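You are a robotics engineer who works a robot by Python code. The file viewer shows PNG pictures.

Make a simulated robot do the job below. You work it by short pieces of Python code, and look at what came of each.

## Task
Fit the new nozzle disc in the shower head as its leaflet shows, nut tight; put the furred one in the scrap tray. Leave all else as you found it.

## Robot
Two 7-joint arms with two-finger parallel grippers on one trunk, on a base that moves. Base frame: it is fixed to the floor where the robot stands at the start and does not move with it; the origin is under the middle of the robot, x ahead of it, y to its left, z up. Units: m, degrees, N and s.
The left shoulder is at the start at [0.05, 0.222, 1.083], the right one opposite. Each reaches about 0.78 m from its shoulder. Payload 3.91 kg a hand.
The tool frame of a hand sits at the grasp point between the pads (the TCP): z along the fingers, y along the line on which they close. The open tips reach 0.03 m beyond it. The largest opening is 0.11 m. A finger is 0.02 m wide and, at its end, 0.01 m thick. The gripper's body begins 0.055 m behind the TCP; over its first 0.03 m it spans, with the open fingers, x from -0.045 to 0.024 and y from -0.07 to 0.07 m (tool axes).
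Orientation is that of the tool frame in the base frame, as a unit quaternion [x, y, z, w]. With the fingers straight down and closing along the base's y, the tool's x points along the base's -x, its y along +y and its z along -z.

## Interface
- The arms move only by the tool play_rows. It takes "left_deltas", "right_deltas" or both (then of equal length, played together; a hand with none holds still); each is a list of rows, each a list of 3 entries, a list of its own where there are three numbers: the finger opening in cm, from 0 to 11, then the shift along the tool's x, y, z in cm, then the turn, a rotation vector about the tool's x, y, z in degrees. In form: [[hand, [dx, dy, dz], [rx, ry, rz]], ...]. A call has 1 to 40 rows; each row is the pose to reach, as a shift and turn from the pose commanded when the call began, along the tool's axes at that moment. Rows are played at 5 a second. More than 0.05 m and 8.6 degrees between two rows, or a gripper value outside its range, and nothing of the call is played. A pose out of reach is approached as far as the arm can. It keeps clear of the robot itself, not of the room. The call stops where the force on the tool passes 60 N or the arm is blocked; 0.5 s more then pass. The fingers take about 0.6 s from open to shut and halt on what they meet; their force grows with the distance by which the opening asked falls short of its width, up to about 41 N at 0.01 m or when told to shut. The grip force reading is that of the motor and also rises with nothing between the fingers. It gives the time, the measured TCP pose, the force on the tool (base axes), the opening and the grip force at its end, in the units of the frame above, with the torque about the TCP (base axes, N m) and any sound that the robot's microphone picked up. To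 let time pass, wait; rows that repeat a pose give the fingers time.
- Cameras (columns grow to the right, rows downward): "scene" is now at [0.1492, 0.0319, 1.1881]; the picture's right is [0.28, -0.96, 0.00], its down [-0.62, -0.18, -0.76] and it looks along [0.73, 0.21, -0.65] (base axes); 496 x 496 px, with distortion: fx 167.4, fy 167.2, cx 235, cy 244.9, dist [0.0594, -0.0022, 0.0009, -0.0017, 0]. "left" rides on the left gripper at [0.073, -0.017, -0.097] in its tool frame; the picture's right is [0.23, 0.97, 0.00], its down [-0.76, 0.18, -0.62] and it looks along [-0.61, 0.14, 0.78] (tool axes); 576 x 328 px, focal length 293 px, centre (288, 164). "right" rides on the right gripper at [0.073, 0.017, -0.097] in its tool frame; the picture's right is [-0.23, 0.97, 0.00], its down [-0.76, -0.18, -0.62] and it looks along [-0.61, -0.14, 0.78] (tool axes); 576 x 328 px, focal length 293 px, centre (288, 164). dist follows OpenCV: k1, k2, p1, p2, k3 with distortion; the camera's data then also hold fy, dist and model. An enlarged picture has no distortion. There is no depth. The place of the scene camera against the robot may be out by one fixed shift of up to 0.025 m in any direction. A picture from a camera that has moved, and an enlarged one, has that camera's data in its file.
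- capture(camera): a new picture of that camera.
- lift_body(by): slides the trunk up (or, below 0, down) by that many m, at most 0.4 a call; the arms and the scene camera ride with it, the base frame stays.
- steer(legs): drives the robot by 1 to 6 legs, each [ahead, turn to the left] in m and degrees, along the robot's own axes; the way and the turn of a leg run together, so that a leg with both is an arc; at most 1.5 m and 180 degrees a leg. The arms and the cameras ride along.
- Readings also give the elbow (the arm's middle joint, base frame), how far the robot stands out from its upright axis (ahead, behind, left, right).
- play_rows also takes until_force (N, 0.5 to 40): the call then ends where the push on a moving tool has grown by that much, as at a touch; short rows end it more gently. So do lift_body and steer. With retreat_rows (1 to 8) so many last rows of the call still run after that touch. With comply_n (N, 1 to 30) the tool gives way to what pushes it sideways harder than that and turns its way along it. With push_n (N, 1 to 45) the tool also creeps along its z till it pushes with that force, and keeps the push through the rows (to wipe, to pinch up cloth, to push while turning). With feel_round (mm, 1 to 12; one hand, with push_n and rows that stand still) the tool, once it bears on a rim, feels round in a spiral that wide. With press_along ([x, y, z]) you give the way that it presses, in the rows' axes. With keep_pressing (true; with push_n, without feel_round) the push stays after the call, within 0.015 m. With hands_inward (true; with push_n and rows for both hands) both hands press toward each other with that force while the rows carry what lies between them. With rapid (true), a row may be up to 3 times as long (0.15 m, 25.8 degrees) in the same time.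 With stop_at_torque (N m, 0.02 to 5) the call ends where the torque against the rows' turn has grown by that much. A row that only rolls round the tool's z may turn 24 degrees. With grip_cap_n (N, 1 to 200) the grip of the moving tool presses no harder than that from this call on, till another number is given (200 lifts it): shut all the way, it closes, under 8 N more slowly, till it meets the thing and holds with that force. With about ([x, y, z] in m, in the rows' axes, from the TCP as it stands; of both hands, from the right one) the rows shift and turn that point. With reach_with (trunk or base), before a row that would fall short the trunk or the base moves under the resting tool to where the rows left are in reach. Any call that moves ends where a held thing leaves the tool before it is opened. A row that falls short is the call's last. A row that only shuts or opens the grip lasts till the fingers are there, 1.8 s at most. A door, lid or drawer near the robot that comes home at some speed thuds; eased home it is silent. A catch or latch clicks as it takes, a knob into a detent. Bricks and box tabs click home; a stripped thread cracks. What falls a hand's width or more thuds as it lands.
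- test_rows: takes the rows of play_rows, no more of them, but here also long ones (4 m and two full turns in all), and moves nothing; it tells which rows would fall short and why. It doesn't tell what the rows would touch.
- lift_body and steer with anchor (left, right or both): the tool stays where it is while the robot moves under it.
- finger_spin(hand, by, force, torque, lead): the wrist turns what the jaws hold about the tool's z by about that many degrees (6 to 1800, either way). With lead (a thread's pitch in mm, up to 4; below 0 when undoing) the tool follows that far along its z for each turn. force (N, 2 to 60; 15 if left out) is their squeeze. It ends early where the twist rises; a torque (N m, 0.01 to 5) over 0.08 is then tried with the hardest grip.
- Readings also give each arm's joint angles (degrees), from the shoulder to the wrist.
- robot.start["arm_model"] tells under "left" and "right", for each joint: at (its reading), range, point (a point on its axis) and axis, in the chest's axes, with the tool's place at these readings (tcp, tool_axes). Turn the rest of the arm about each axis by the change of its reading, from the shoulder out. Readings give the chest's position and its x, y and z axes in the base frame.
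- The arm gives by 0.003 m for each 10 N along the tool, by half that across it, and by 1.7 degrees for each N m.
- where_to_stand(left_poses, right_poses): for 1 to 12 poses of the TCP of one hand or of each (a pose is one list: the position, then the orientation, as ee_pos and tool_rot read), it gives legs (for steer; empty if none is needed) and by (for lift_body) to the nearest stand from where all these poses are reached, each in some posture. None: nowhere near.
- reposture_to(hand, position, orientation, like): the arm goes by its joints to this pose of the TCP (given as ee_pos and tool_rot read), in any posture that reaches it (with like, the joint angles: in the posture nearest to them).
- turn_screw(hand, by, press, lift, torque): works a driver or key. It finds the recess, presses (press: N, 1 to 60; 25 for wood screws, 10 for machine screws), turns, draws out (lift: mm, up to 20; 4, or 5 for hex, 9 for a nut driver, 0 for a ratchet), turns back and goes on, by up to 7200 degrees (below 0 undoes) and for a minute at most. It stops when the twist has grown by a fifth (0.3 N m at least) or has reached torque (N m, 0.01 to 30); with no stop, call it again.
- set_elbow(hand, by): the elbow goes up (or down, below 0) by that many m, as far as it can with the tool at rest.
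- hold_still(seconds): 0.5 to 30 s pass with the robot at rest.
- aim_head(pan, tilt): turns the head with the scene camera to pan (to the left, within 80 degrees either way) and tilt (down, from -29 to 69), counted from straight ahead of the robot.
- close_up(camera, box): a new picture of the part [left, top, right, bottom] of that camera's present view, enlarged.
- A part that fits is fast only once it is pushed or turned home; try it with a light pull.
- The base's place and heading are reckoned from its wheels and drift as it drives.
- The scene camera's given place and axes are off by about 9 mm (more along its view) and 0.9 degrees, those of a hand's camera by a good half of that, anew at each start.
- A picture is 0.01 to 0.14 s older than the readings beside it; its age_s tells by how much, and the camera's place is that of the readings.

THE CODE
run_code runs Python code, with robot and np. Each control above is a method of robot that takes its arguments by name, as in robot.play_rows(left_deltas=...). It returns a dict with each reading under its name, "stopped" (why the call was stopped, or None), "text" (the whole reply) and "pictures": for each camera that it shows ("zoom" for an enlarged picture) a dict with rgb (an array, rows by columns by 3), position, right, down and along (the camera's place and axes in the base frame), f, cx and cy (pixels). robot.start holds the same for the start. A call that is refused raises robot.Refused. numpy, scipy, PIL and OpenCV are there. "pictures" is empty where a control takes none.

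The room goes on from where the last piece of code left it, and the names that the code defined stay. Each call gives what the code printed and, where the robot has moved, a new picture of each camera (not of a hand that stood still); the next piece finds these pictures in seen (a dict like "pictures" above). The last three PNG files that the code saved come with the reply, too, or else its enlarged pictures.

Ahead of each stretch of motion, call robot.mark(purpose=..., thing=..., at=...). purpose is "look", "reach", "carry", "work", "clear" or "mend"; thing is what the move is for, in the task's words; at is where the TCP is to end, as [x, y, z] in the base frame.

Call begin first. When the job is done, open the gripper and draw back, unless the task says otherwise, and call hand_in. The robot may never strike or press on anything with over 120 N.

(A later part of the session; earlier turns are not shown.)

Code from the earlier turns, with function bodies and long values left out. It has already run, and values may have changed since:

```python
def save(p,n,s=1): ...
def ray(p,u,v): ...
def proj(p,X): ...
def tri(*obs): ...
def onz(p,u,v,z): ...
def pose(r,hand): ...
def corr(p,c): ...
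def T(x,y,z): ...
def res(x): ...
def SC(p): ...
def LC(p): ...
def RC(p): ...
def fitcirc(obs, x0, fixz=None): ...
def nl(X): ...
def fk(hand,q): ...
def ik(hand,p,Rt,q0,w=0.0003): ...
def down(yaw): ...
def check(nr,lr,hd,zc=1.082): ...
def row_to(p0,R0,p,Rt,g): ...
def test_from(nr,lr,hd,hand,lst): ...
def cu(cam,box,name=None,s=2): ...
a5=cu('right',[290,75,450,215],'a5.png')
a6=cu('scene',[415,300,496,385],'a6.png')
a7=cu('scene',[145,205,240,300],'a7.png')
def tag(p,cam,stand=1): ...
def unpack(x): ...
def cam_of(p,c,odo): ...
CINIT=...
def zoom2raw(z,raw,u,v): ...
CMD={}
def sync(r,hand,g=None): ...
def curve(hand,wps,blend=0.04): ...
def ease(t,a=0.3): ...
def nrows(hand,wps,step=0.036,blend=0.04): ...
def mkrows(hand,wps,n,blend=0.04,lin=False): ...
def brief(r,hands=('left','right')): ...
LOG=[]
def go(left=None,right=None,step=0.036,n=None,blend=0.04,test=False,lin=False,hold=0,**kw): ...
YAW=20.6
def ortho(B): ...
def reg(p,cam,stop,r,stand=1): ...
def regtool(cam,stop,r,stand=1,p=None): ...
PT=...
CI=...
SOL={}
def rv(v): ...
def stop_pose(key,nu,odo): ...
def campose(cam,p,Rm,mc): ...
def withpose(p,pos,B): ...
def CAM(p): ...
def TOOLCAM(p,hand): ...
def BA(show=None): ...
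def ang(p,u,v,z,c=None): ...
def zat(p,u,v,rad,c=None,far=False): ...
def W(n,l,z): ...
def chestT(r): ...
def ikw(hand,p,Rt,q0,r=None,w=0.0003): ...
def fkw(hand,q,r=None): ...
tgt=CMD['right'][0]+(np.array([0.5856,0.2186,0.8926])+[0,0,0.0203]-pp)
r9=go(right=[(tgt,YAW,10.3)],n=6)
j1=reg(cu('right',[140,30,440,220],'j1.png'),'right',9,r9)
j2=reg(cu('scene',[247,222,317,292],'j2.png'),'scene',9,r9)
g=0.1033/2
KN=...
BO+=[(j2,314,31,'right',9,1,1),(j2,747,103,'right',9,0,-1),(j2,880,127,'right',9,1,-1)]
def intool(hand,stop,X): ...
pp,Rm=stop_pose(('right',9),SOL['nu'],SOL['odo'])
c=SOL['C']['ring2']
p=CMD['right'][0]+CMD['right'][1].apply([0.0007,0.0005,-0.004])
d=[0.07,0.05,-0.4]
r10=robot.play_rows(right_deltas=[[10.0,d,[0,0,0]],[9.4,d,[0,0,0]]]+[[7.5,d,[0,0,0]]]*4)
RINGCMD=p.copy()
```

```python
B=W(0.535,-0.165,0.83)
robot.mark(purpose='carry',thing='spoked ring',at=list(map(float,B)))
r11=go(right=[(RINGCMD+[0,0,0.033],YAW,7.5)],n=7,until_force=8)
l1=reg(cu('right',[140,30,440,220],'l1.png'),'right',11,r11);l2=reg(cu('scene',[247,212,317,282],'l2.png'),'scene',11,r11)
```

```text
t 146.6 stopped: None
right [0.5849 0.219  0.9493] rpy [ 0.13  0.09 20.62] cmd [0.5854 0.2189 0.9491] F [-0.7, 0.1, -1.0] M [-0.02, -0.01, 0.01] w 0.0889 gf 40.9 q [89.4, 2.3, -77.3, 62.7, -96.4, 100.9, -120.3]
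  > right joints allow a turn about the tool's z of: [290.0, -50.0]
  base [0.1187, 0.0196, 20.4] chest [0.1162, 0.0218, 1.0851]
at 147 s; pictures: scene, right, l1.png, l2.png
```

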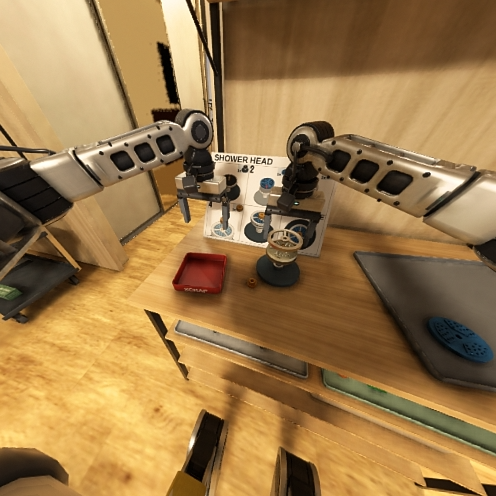

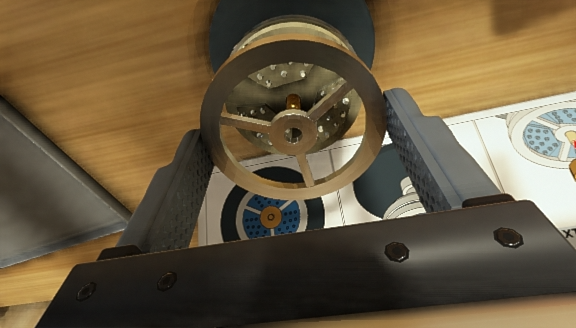

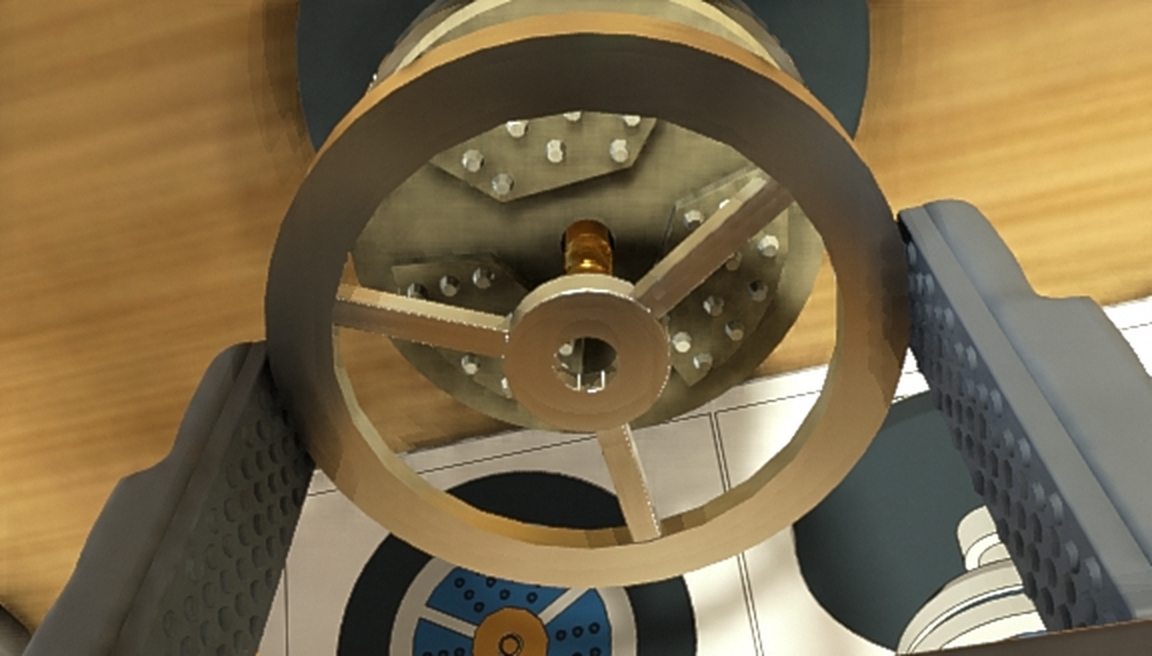

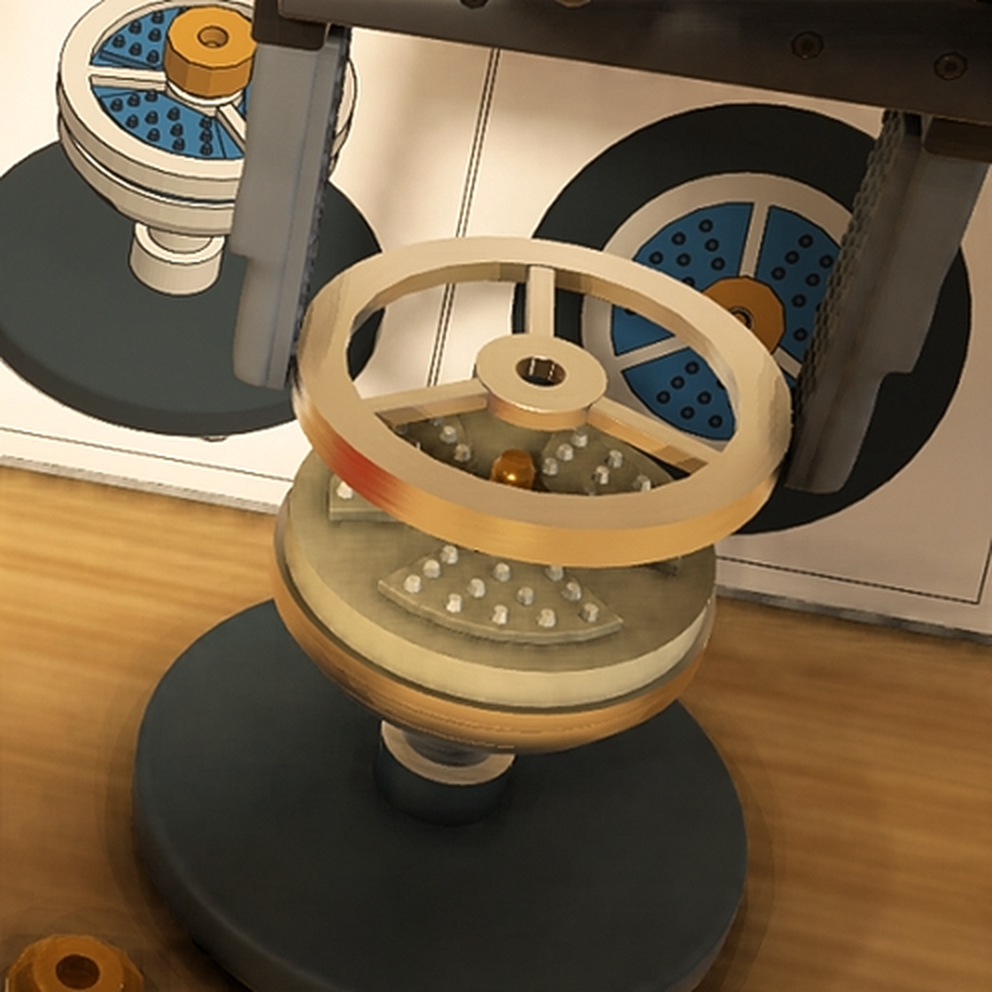

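```python
w=[(W(0.555,-0.125,0.945),YAW,7.5),(W(0.535,-0.165,0.885),YAW,7.5),(W(0.535,-0.165,0.840),YAW,7.5)]
if 'every row' in go(right=w,test=True,step=0.028):
    r=go(right=w,step=0.028)
    if not r['stopped']:
        r12=go(right=[(W(0.535,-0.165,0.824),YAW,7.5)],n=8,lin=True,until_force=3)
        m1=reg(cu('right',[140,30,440,220],'m1.png'),'right',12,r12);m2=cu('scene',[310,250,410,350],'m2.png')
```

```text
13 every row is in reach
t 149.6 stopped: None
right [0.5572 0.0359 0.8394] rpy [ 0.09 -0.13 20.39] cmd [0.5587 0.0357 0.84  ] F [0.6, -0.8, -0.8] M [-0.01, 0.02, -0.01] w 0.0889 gf 40.9 q [77.2, 39.9, -84.1, 107.0, -100.0, 90.5, -113.4]
  > right joints allow a turn about the tool's z of: [290.0, -60.0]
  base [0.1187, 0.0196, 20.4] chest [0.1156, 0.0213, 1.0813]
t 151.6 stopped: stopped in row 8 (right hand): the force on the tool changed by as much as was asked; the commanded pose now lies on the row's line, as far along as the tool got
right [0.5595 0.0346 0.829 ] rpy [-0.02 -0.11 20.51] cmd [0.5595 0.0346 0.829 ] F [0.0, 0.5, 1.0] M [-0.03, -0.01, -0.02] w 0.0889 gf 41.0 q [76.4, 39.8, -84.6, 106.4, -101.0, 89.6, -113.9]
  > right joints allow a turn about the tool's z of: [290.0, -60.0]
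  > stopped in row 8 (right hand): the force on the tool changed by as much as was asked; the commanded pose now lies on the row's line, as far along as the tool got
  base [0.1187, 0.0196, 20.4] chest [0.1155, 0.0213, 1.0813]
at 152 s; pictures: scene, right, m1.png, m2.png
```

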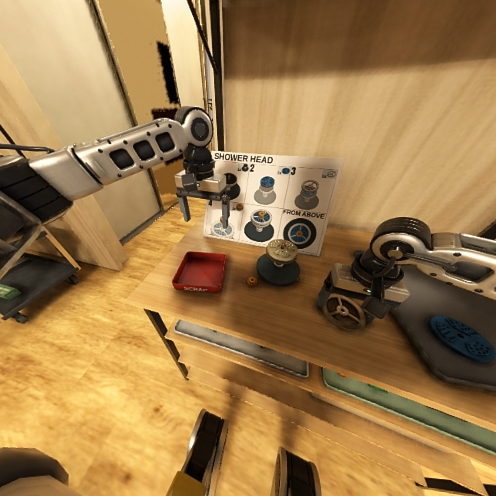

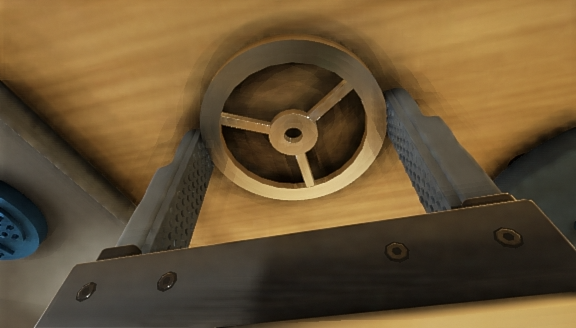

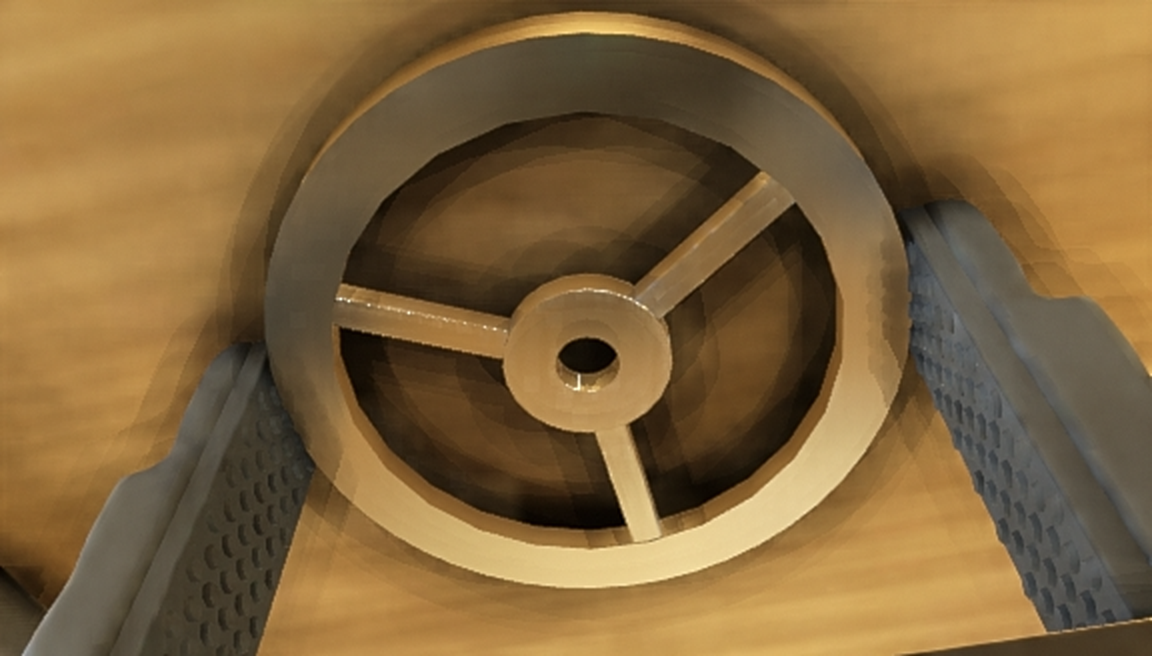

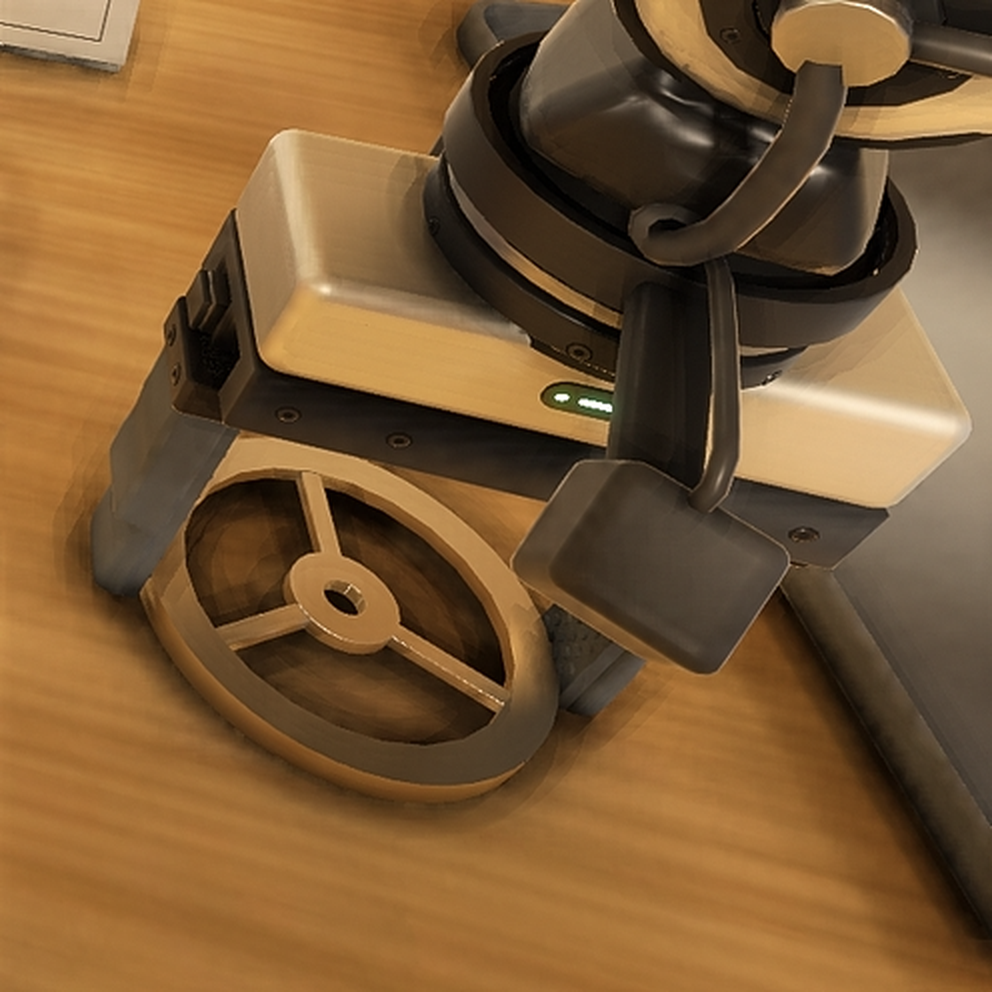

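```python
CMD['right']=[W(0.535,-0.165,0.829),down(YAW),7.5];RINGB=CMD['right'][0].copy()
DC=SOL['P']['disc'].copy()
print('a5',[ang(a5,u,v,DC[2]+0.002,DC) for u,v in[(357,421),(481,337),(551,353),(561,471),(501,511),(364,473)]])
print('a6',[ang(a6,u,v,DC[2]+0.002,DC) for u,v in[(346,260),(486,484),(658,595),(858,535),(771,413),(440,236)]])
print('thick',zat(a5,470,310,0.0404,DC),zat(a5,470,293,0.0404,DC),zat(a6,500,552,0.0404,DC),zat(a6,480,575,0.0404,DC))
n1=reg(cu('scene',[257,232,311,286],'n1.png'),'scene',12,r12)
```

```text
a5 [(-87.9, 0.0327), (-171.0, 0.0329), (152.6, 0.0337), (69.8, 0.0334), (31.5, 0.0347), (-52.4, 0.0334)]
a6 [(70.1, 0.034), (150.3, 0.0312), (-170.6, 0.0338), (-88.2, 0.0344), (-51.5, 0.0338), (30.9, 0.0338)]
thick 0.812 0.8038 0.8121 0.8053
at 152 s; pictures: n1.png
```

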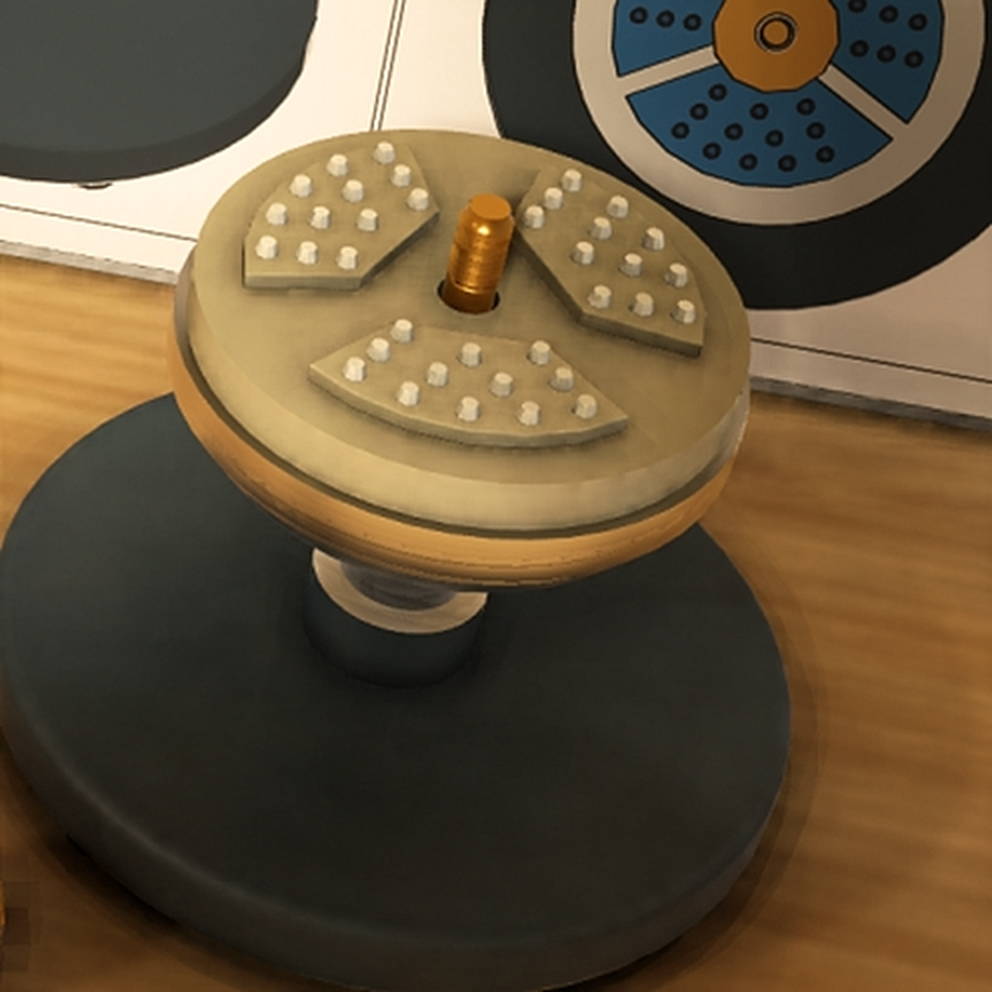

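```python
ST=SOL['P']['stud'].copy()
od=[(195,255),(250,165),(400,128),(560,155),(690,240),(751,350),(690,450),(530,485),(350,448),(230,360)]
print('old disc',fitcirc([(CAM(n1),[(u/2,v/2) for u,v in od])],[0.585,0.218,0.04,0.886],0.886)[0],zat(n1,490,482,0.0404,ST),zat(n1,484,525,0.0404,ST),'hole',onz(CAM(n1),470/2,296/2,0.886))
robot.mark(purpose='clear',thing='spoked ring',at=list(map(float,RINGB+[0,0,0.03])))
r=robot.play_rows(right_deltas=[[9.6,[0,0,-0.03],[0,0,0]],[10.2,[0,0,-0.05],[0,0,0]],[10.2,[0,0,-0.1],[0,0,0]],[10.2,[0,0,-0.8],[0,0,0]],[10.2,[0,0,-2.2],[0,0,0]]])
CMD['right']=[RINGB+[0,0,0.022],down(YAW),10.2];brief(r,['right'])
YD=46.4
wr=[(W(0.535,-0.20,0.885),YAW+4,10.2),([DC[0],DC[1],0.875],YD,10.0)]
wl=[([ST[0],ST[1],0.955],YAW,10.0)]
if 'every row' in go(left=wl,right=wr,test=True):
    robot.mark(purpose='reach',thing='furred disc (left hand), new nozzle disc (right hand)',at=[float(ST[0]),float(ST[1]),0.955])
    r13=go(left=wl,right=wr)
    o1=reg(cu('left',[150,0,450,190],'o1.png'),'left',13,r13);o2=reg(cu('scene',[243,200,328,285],'o2.png'),'scene',13,r13);o3=reg(cu('right',[140,0,440,190],'o3.png'),'right',13,r13)
```

```text
old disc [0.5868 0.2192 0.0413 0.886 ] 0.8873 0.8788 hole [0.5871 0.2186 0.886 ]
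t 153.5 stopped: None
right [0.5581 0.0363 0.8529] rpy [ 0.    0.   20.51] cmd [0.5587 0.0357 0.851 ] F [1.1, 0.0, 0.6] M [0.05, 0.02, 0.03] w 0.1019 gf 0.0 q [78.5, 39.7, -83.1, 107.0, -98.6, 92.1, -113.4]
  > right joints allow a turn about the tool's z of: [290.0, -60.0]
  base [0.1187, 0.0196, 20.4] chest [0.1156, 0.0212, 1.0813]
9 every row is in reach
t 155.8 stopped: None
left [0.587  0.2206 0.9534] rpy [-0.06 -0.34 21.2 ] cmd [0.585  0.2187 0.955 ] F [0.1, 0.2, -0.4] M [-0.02, 0.02, 0.04] w 0.1005 gf 0.1 q [91.6, 9.9, -79.2, 68.7, 87.2, -100.6, 59.4]
right [ 0.6426 -0.1547  0.8758] rpy [ 0.36 -0.03 46.16] cmd [ 0.6433 -0.154   0.875 ] F [0.0, 1.2, -0.2] M [-0.01, -0.01, 0.02] w 0.1002 gf 0.1 q [83.2, 67.9, -83.7, 101.2, -92.2, 90.5, -172.5]
  > left joints allow a turn about the tool's z of: [230.0, -110.0]
  > right joints allow a turn about the tool's z of: [340.0, 0.0]
  base [0.1187, 0.0196, 20.4] chest [0.1169, 0.0214, 1.0774]
at 156 s; pictures: scene, right, left, o1.png, o2.png, o3.png
```

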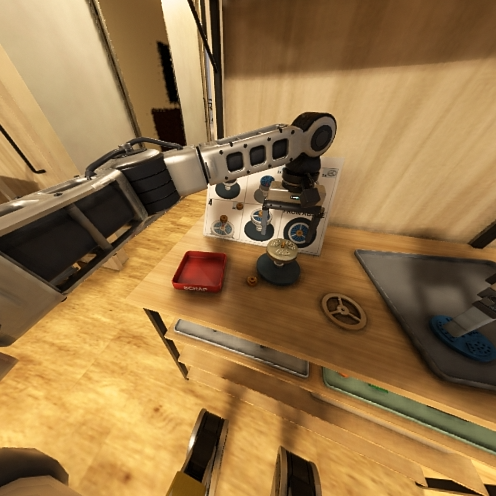

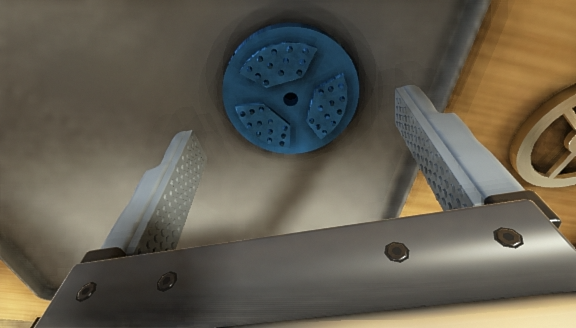

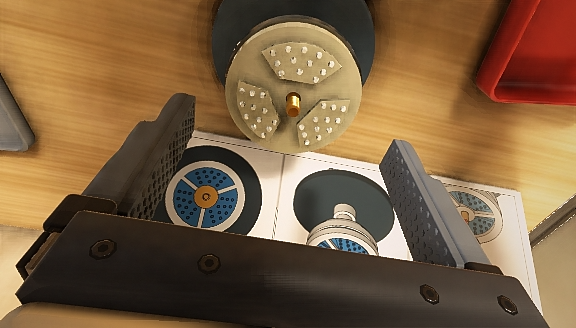

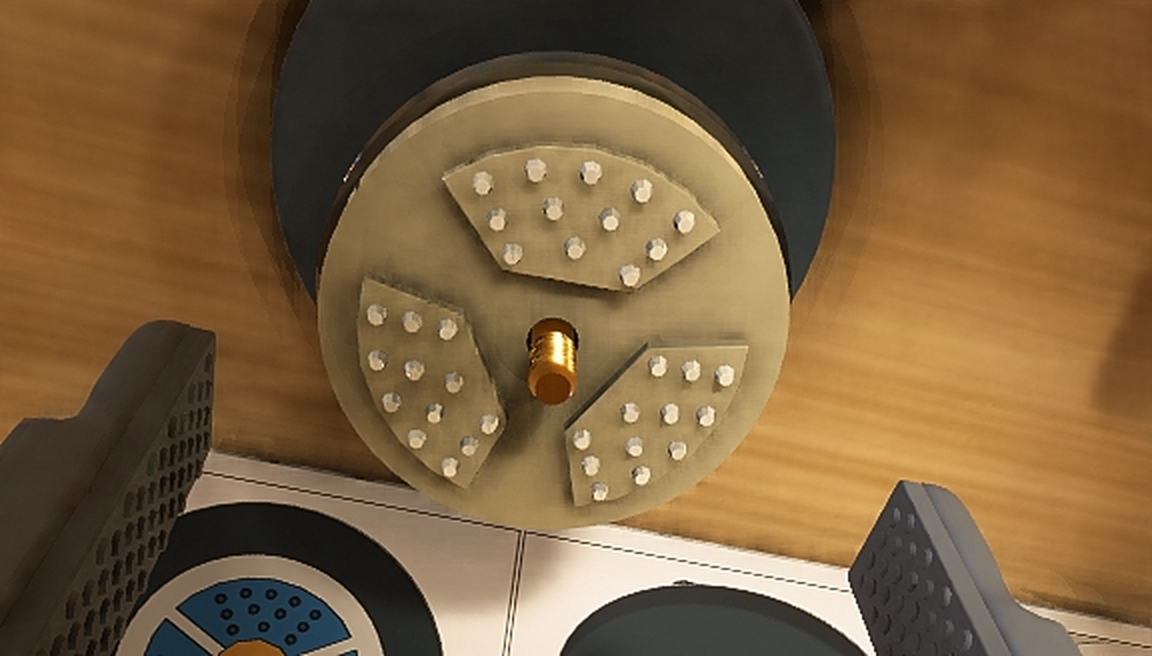

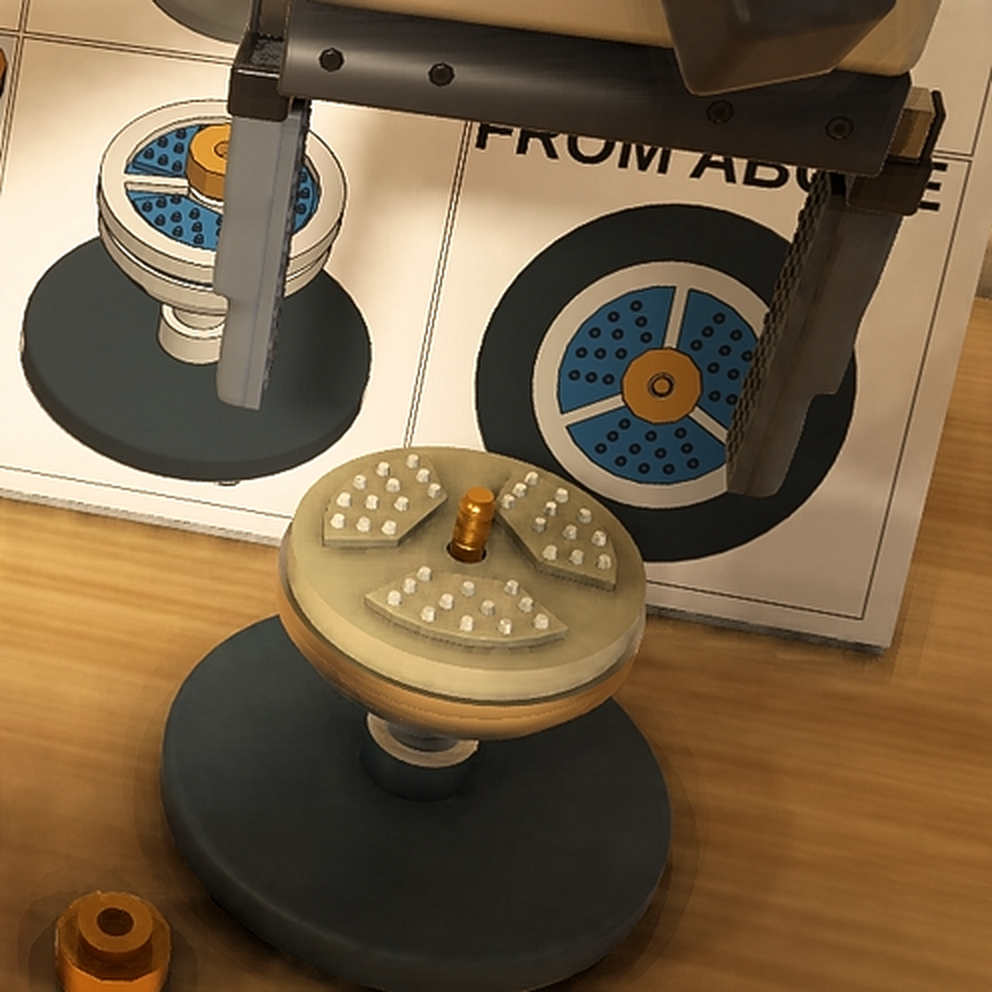

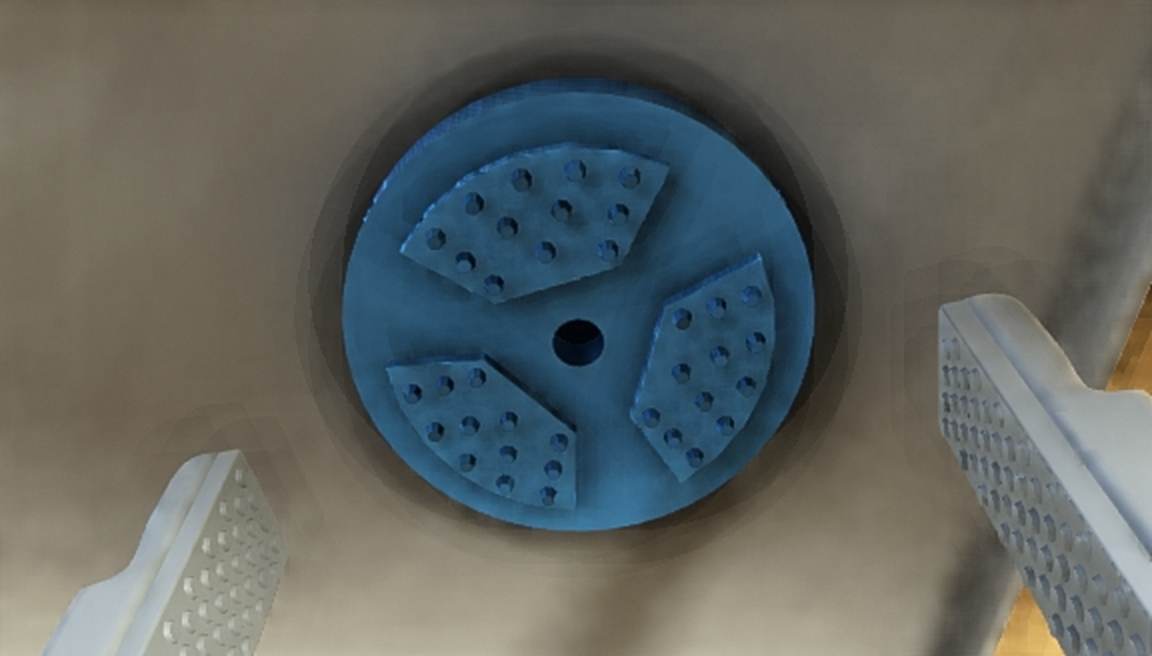

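```python
g=0.1005/2
KN+=[(o2,259,409,'left',13,1,g),(o2,727,491,'left',13,1,-g),(o1,216,332,'left',13,1,-g),(o1,901,481,'left',13,1,g),(o1,848,577,'left',13,-1,g)]
BO+=[(o2,331,59,'left',13,1,1),(o2,441,74,'left',13,0,1),(o2,719,112,'left',13,0,-1),(o2,840,128,'left',13,1,-1)]
PT['stud']+=[(o1,552,388),(o2,478,494),(n1,489,208)];PT['lfBR']+=[(o2,863,618)];PT['lfA']+=[(o2,662,385),(n1,775,32)]
PT['disc']+=[(o3,578,343)]
PT['oc1']=[(o1,443,178),(o2,567,629),(n1,628,417)];PT['oc2']=[(o1,720,229),(o2,364,595),(n1,309,367)];PT['oc3']=[(o1,748,347),(o2,324,535),(n1,245,275)]
CI['old']=[(n1,od),(o1,[(318,320),(350,200),(440,115),(560,91),(680,128),(765,220),(790,320),(760,425),(670,502),(550,528),(440,500),(350,420)])]
CINIT['old']=[0.586,0.219,0.886,0.0405]
CI['disc']+=[(o3,[(343,315),(375,205),(465,120),(580,92),(700,125),(785,210),(815,320),(785,425),(695,503),(578,531),(460,502),(372,420)])]
BA(show=['stud','disc','oc1','oc2','oc3'])
print('L tool',stop_pose(('left',13),SOL['nu'],SOL['odo'])[0],'old in tool',intool('left',13,SOL['C']['old'][:3]),'stud',intool('left',13,SOL['P']['stud']))
print('R tool',stop_pose(('right',13),SOL['nu'],SOL['odo'])[0],'new in tool',intool('right',13,SOL['C']['disc'][:3]))
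c=SOL['C']['old'];print('old bottom',zat(o1,565,76,c[3],c),zat(n1,484,525,c[3],c))
c=SOL['C']['disc'];print('new bottom',zat(o3,580,78,c[3],c))
```

```text
cost 113.0 683 298 {'left': array([-0.0031, -0.004 , -0.0064,  0.0047, -0.0035, -0.0085]), 'right': array([-0.0026, -0.0012, -0.0045, -0.0018,  0.0024, -0.0071]), 'scene': array([-0.015 ,  0.0047, -0.0132,  0.0088, -0.0084, -0.0169])} odo [-0.0025 -0.0006 -0.0029] fin [0.0096 0.0004 0.0008] bolt [ 0.023   0.0252  0.0459 -0.0635]
disc [ 0.6433 -0.1542  0.8131] nl [ 0.5466 -0.3726  0.8131] sd [0.0007 0.0005 0.0013]
stud [0.5854 0.2187 0.905 ] nl [ 0.6249 -0.0034  0.905 ] sd [0.0006 0.0004 0.0012]
oc1 [0.5717 0.1879 0.8905] nl [ 0.6012 -0.0273  0.8905] sd [0.0007 0.0004 0.0013]
oc2 [0.5531 0.2288 0.8906] nl [0.5983 0.0175 0.8906] sd [0.0007 0.0005 0.0013]
oc3 [0.566  0.2463 0.8906] nl [0.6166 0.0293 0.8906] sd [0.0007 0.0005 0.0013]
circ ring [0.5861 0.2187 0.8924 0.0449]
circ nutc [0.5863 0.2188 0.9092 0.0137]
circ base [0.5863 0.219  0.8123 0.0649]
circ disc [ 0.6434 -0.1541  0.8132  0.0405]
circ ring2 [0.5854 0.2187 0.8931 0.0449]
circ old [0.5856 0.219  0.8876 0.0411]
big ('kn', 281) [-0.1  3. ]
big ('lfBR', 892) [-3.4  0.8]
big cring [ 0.1  3.1  0.5  0.1 -0.   0.3  0.4  0.  -1. ]
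big cdisc [-0.5  2.7  0.6 -0.8 -1.1  1.3  0.9 -1.3]
big cdisc [ 0.7 -0.4  1.1 -2.6 -1.   0.7  0.3 -0.6 -2.8]
big ('nu', ('scene', 0)) [-3.3 -0.9  0.  -0.2  0.3 -0.1]
L tool [0.5872 0.221  0.9537] old in tool [ 0.0026 -0.0011  0.0661] stud [ 0.0027 -0.0014  0.0487]
R tool [ 0.6422 -0.154   0.8761] new in tool [-0.0007 -0.0012  0.0629]
old bottom 0.8785 0.8795
new bottom 0.8036
at 156 s; pictures: none, as the robot has not moved
```

```python
pp,_=stop_pose(('left',13),SOL['nu'],SOL['odo']);OC=SOL['C']['old'][:3].copy()
tgt=CMD['left'][0]+(OC+[0,0,0.0238]-pp);print(tgt)
robot.mark(purpose='reach',thing='furred disc',at=list(map(float,tgt)))
r14=go(left=[(tgt,YAW,9.4)],n=6)
p1=reg(cu('left',[150,30,450,220],'p1.png'),'left',14,r14);p2=reg(cu('scene',[247,222,317,292],'p2.png'),'scene',14,r14)
```

```text
[0.5835 0.2168 0.9127]
t 157.6 stopped: None
left [0.584  0.2187 0.9102] rpy [-0.2  -0.43 21.2 ] cmd [0.5835 0.2168 0.9127] F [0.3, -0.3, -0.8] M [0.01, -0.01, 0.0] w 0.0945 gf 0.1 q [88.2, 10.9, -82.4, 71.1, 85.7, -95.9, 60.5]
  > left joints allow a turn about the tool's z of: [230.0, -110.0]
  base [0.1187, 0.0196, 20.4] chest [0.1165, 0.0213, 1.077]
at 158 s; pictures: scene, left, p1.png, p2.png
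```

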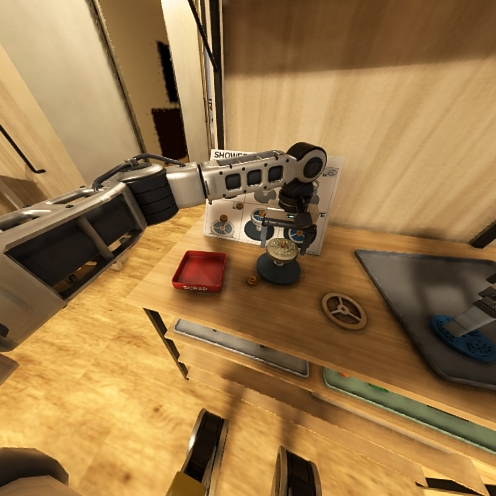

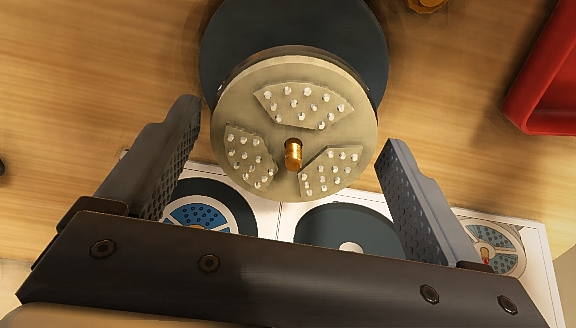

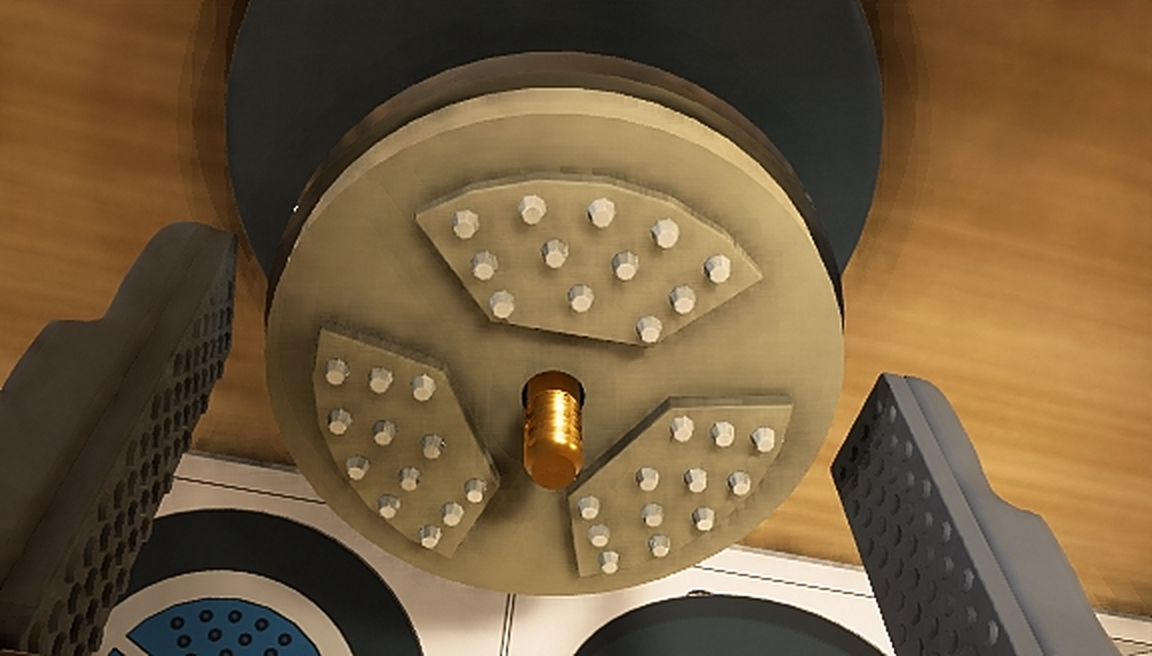

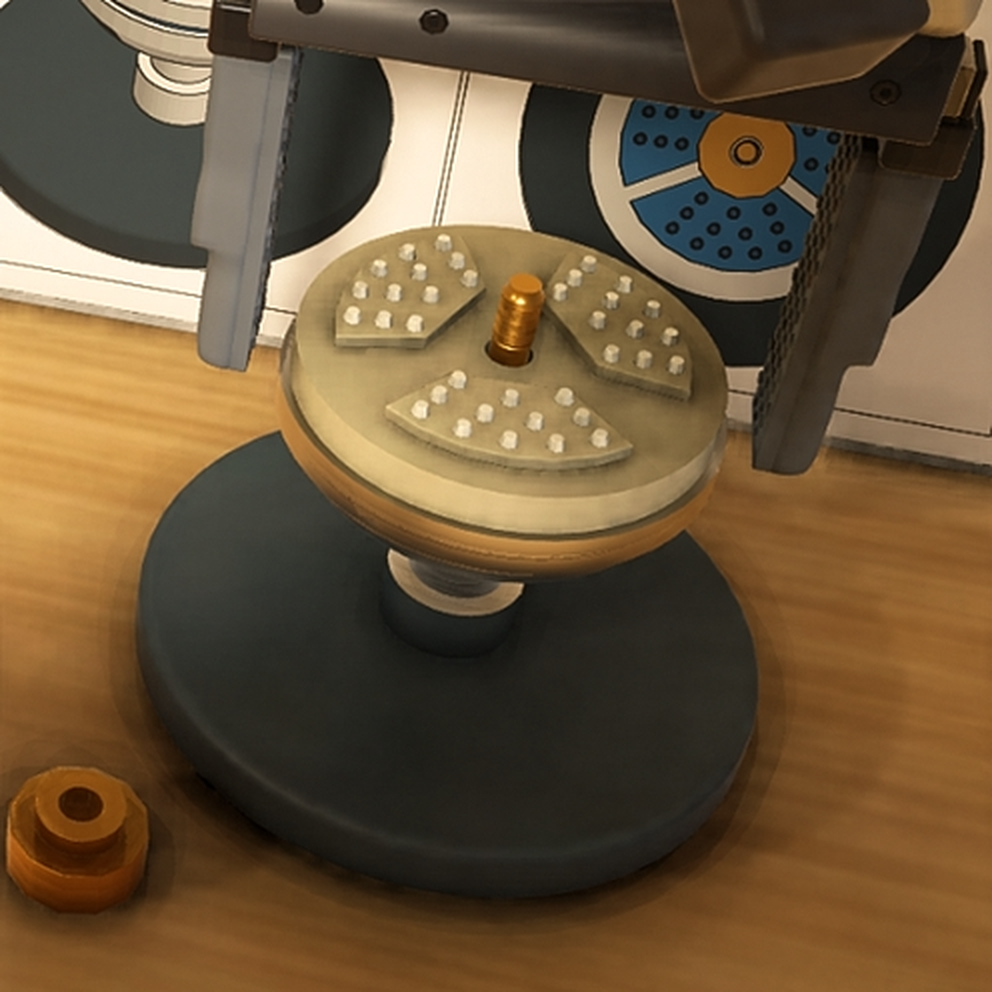

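```python
g=0.0945/2
KN+=[(p2,245,372,'left',14,1,g),(p2,753,467,'left',14,1,-g),(p1,237,236,'left',14,1,-g),(p1,884,373,'left',14,1,g),(p1,831,466,'left',14,-1,g)]
BO+=[(p2,433,21,'left',14,0,1),(p2,884,92,'left',14,1,-1)]
PT['stud']+=[(p1,553,470),(p2,525,283)];PT['lfA']+=[(p2,748,152)]
PT['oc1']+=[(p1,416,217),(p2,634,449)];PT['oc2']+=[(p1,764,277),(p2,386,410)];PT['oc3']+=[(p1,792,406),(p2,336,337)]
CI['old']+=[(p1,[(267,350),(310,228),(420,143),(560,114),(710,155),(810,255),(843,365),(805,482),(700,565),(560,596),(420,562),(305,465)])]
BA(show=['stud'])
print('L tool',stop_pose(('left',14),SOL['nu'],SOL['odo'])[0],'old in tool',intool('left',14,SOL['C']['old'][:3]),'stud',intool('left',14,SOL['P']['stud']))
c=SOL['C']['old'];print('old bottom',zat(p1,565,87,c[3],c),zat(p2,520,531,c[3],c), 'bowl top if r=.044',zat(p1,565,70,0.044,c),zat(p2,518,538,0.044,c))
for z in (0.826,0.83):print([onz(CAM(a7),u/2,v/2,z)[:2] for u,v in[(283,805),(440,490),(836,520),(768,852)]])
```

```text
cost 123.5 739 310 {'left': array([-0.0031, -0.0041, -0.0064,  0.0042, -0.004 , -0.0082]), 'right': array([-0.0026, -0.0012, -0.0046, -0.002 ,  0.0024, -0.007 ]), 'scene': array([-0.015 ,  0.0047, -0.0131,  0.0093, -0.0083, -0.0167])} odo [-0.0024 -0.0006 -0.0029] fin [0.0096 0.0004 0.0009] bolt [ 0.023   0.0252  0.0459 -0.0635]
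stud [0.5855 0.2187 0.9051] nl [ 0.6251 -0.0035  0.9051] sd [0.0005 0.0003 0.0011]
circ ring [0.5861 0.2187 0.8925 0.0449]
circ nutc [0.5863 0.2188 0.9093 0.0137]
circ base [0.5863 0.2189 0.8125 0.0649]
circ disc [ 0.6434 -0.1541  0.8133  0.0405]
circ ring2 [0.5855 0.2186 0.8932 0.0449]
circ old [0.5859 0.2191 0.8876 0.0411]
big ('kn', 342) [-0.1  2.6]
big ('kn', 281) [-0.2  2.8]
big ('lfBR', 892) [-3.4  0.9]
big cring [ 0.   3.1  0.5  0.2 -0.   0.3  0.5  0.  -1. ]
big cdisc [-0.5  2.7  0.6 -0.8 -1.1  1.3  0.9 -1.3]
big cdisc [ 0.7 -0.4  1.1 -2.6 -1.   0.7  0.3 -0.6 -2.7]
big ('nu', ('scene', 0)) [-3.5 -0.9  0.  -0.3  0.3 -0.1]
L tool [0.5843 0.2189 0.9103] old in tool [-0.0013 -0.0002  0.0227] stud [-0.001  -0.0006  0.0052]
old bottom 0.8777 0.8793 bowl top if r=.044 0.8803 0.8803
[array([0.3493, 0.4121]), array([0.4539, 0.475 ]), array([0.5195, 0.3695]), array([0.4154, 0.304 ])]
[array([0.348 , 0.4088]), array([0.4514, 0.471 ]), array([0.5163, 0.3667]), array([0.4134, 0.3019])]
at 158 s; pictures: none, as the robot has not moved
```

```python
d=[-0.11,-0.03,-0.15]
p=CMD['left'][0]+CMD['left'][1].apply(np.array(d)/100)
r=robot.play_rows(left_deltas=[[9.0,d,[0,0,0]],[8.6,d,[0,0,0]]]+[[6.8,d,[0,0,0]]]*4);CMD['left']=[p,CMD['left'][1],6.8];LOG.append(r);brief(r,['left'])
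TR=np.array([0.4325,0.3875])
if 0.078<r['left_grip_width']<0.0835:
    robot.mark(purpose='carry',thing='furred disc',at=[0.4325,0.3875,0.835])
    r15=go(left=[(p+[0,0,0.038],YAW,6.8)],n=8,until_force=8)
    q1_=reg(cu('left',[150,30,450,220],'q1.png'),'left',15,r15);q2_=reg(cu('scene',[247,212,317,282],'q2.png'),'scene',15,r15)
```

```text
t 158.9 stopped: None
left [0.5852 0.2185 0.9114] rpy [-0.06 -0.34 21.09] cmd [0.5846 0.2169 0.9142] F [1.0, -0.1, 0.1] M [-0.02, 0.03, 0.0] w 0.0806 gf 40.7 q [88.3, 10.7, -82.4, 70.8, 85.8, -96.1, 60.5]
  > left joints allow a turn about the tool's z of: [230.0, -110.0]
  base [0.1187, 0.0196, 20.4] chest [0.1165, 0.0214, 1.077]
t 161.2 stopped: None
left [0.5865 0.2182 0.9483] rpy [-0.06 -0.34 21.09] cmd [0.5846 0.2169 0.9522] F [0.8, 0.3, 0.2] M [-0.05, 0.01, -0.01] w 0.0806 gf 41.3 q [91.7, 10.0, -80.0, 69.2, 87.6, -99.9, 59.9]
  > left joints allow a turn about the tool's z of: [230.0, -110.0]
  base [0.1187, 0.0196, 20.4] chest [0.1165, 0.0213, 1.077]
at 161 s; pictures: scene, left, q1.png, q2.png
```

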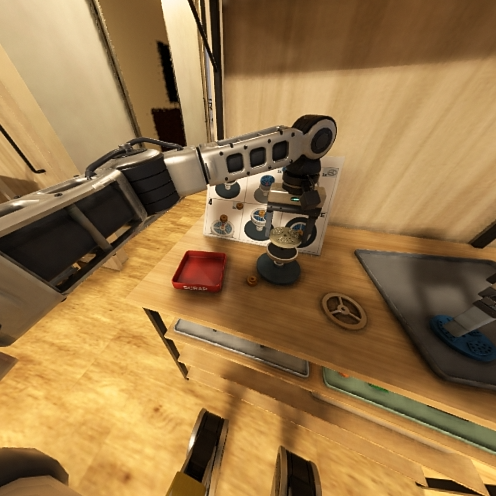

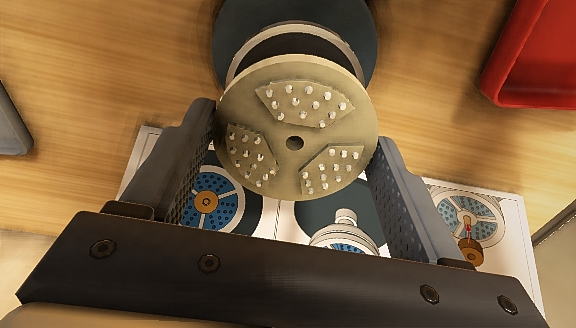

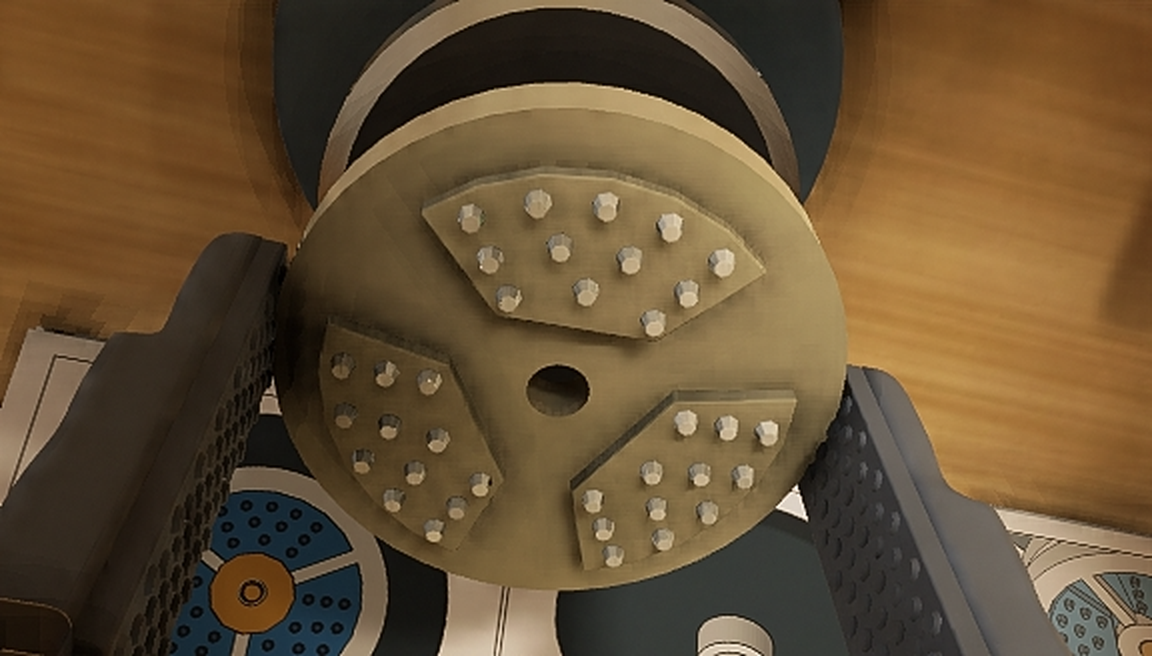

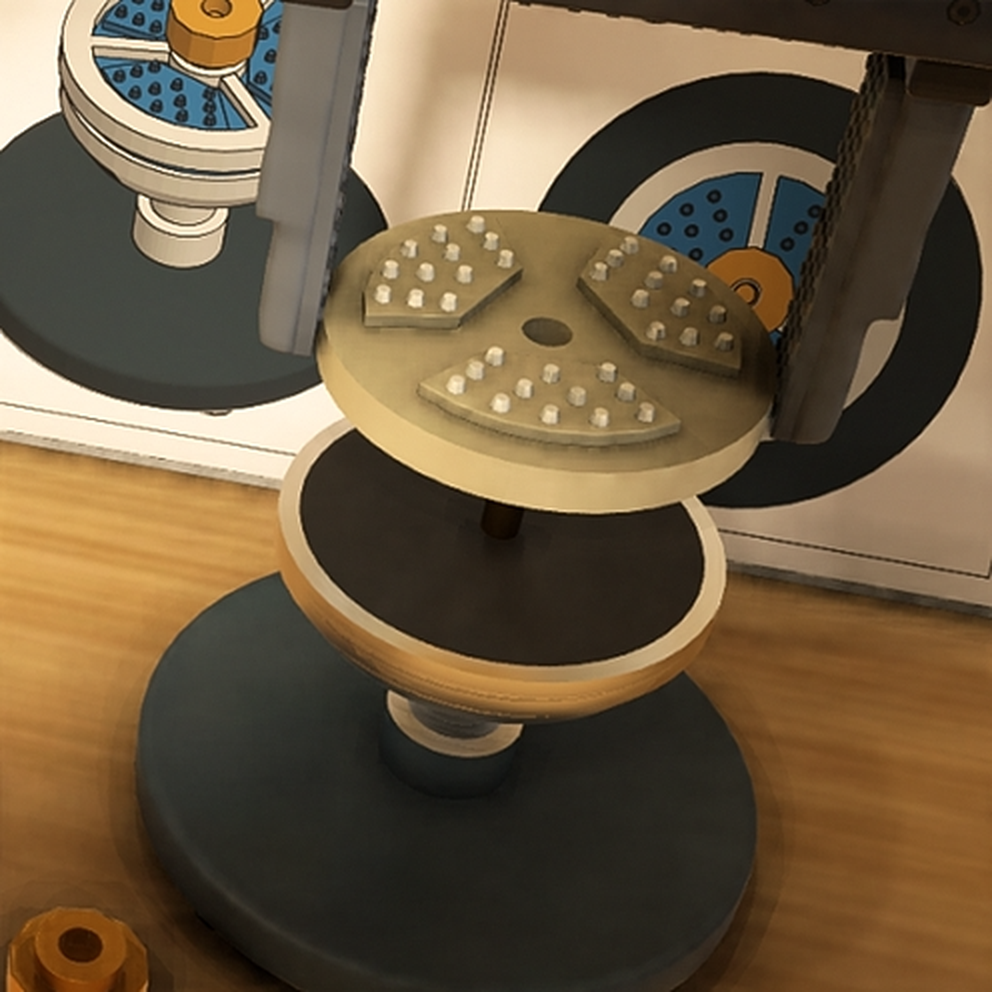

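```python
YT=-10
w=[(W(0.565,0.15,0.94),2,6.8),([TR[0],TR[1],0.89],YT,6.8),([TR[0],TR[1],0.868],YT,6.8)]
if 'every row' in go(left=w,test=True,step=0.028):
    r16=go(left=w,step=0.028)
    s1=reg(seen['left'] if False else robot.capture(camera='left')['pictures']['left'],'left',16,r16);save(s1,'s1.png',2)
    s2=reg(cu('scene',[160,225,245,310],'s2.png'),'scene',16,r16);s3=reg(cu('scene',[240,230,310,300],'s3.png'),'scene',16,r16)
```

```text
14 every row is in reach
t 164.4 stopped: None
left [0.4353 0.389  0.8663] rpy [ 0.26 -0.32 -9.52] cmd [0.4325 0.3875 0.868 ] F [0.0, 0.4, -0.4] M [0.02, 0.03, -0.05] w 0.0806 gf 41.3 q [79.6, 54.2, -81.1, 108.2, 84.1, -92.1, 23.4]
  > left joints allow a turn about the tool's z of: [190.0, -150.0]
  base [0.1187, 0.0196, 20.4] chest [0.1173, 0.0205, 1.0777]
at 164 s; pictures: scene, left, s1.png, s2.png, s3.png
```

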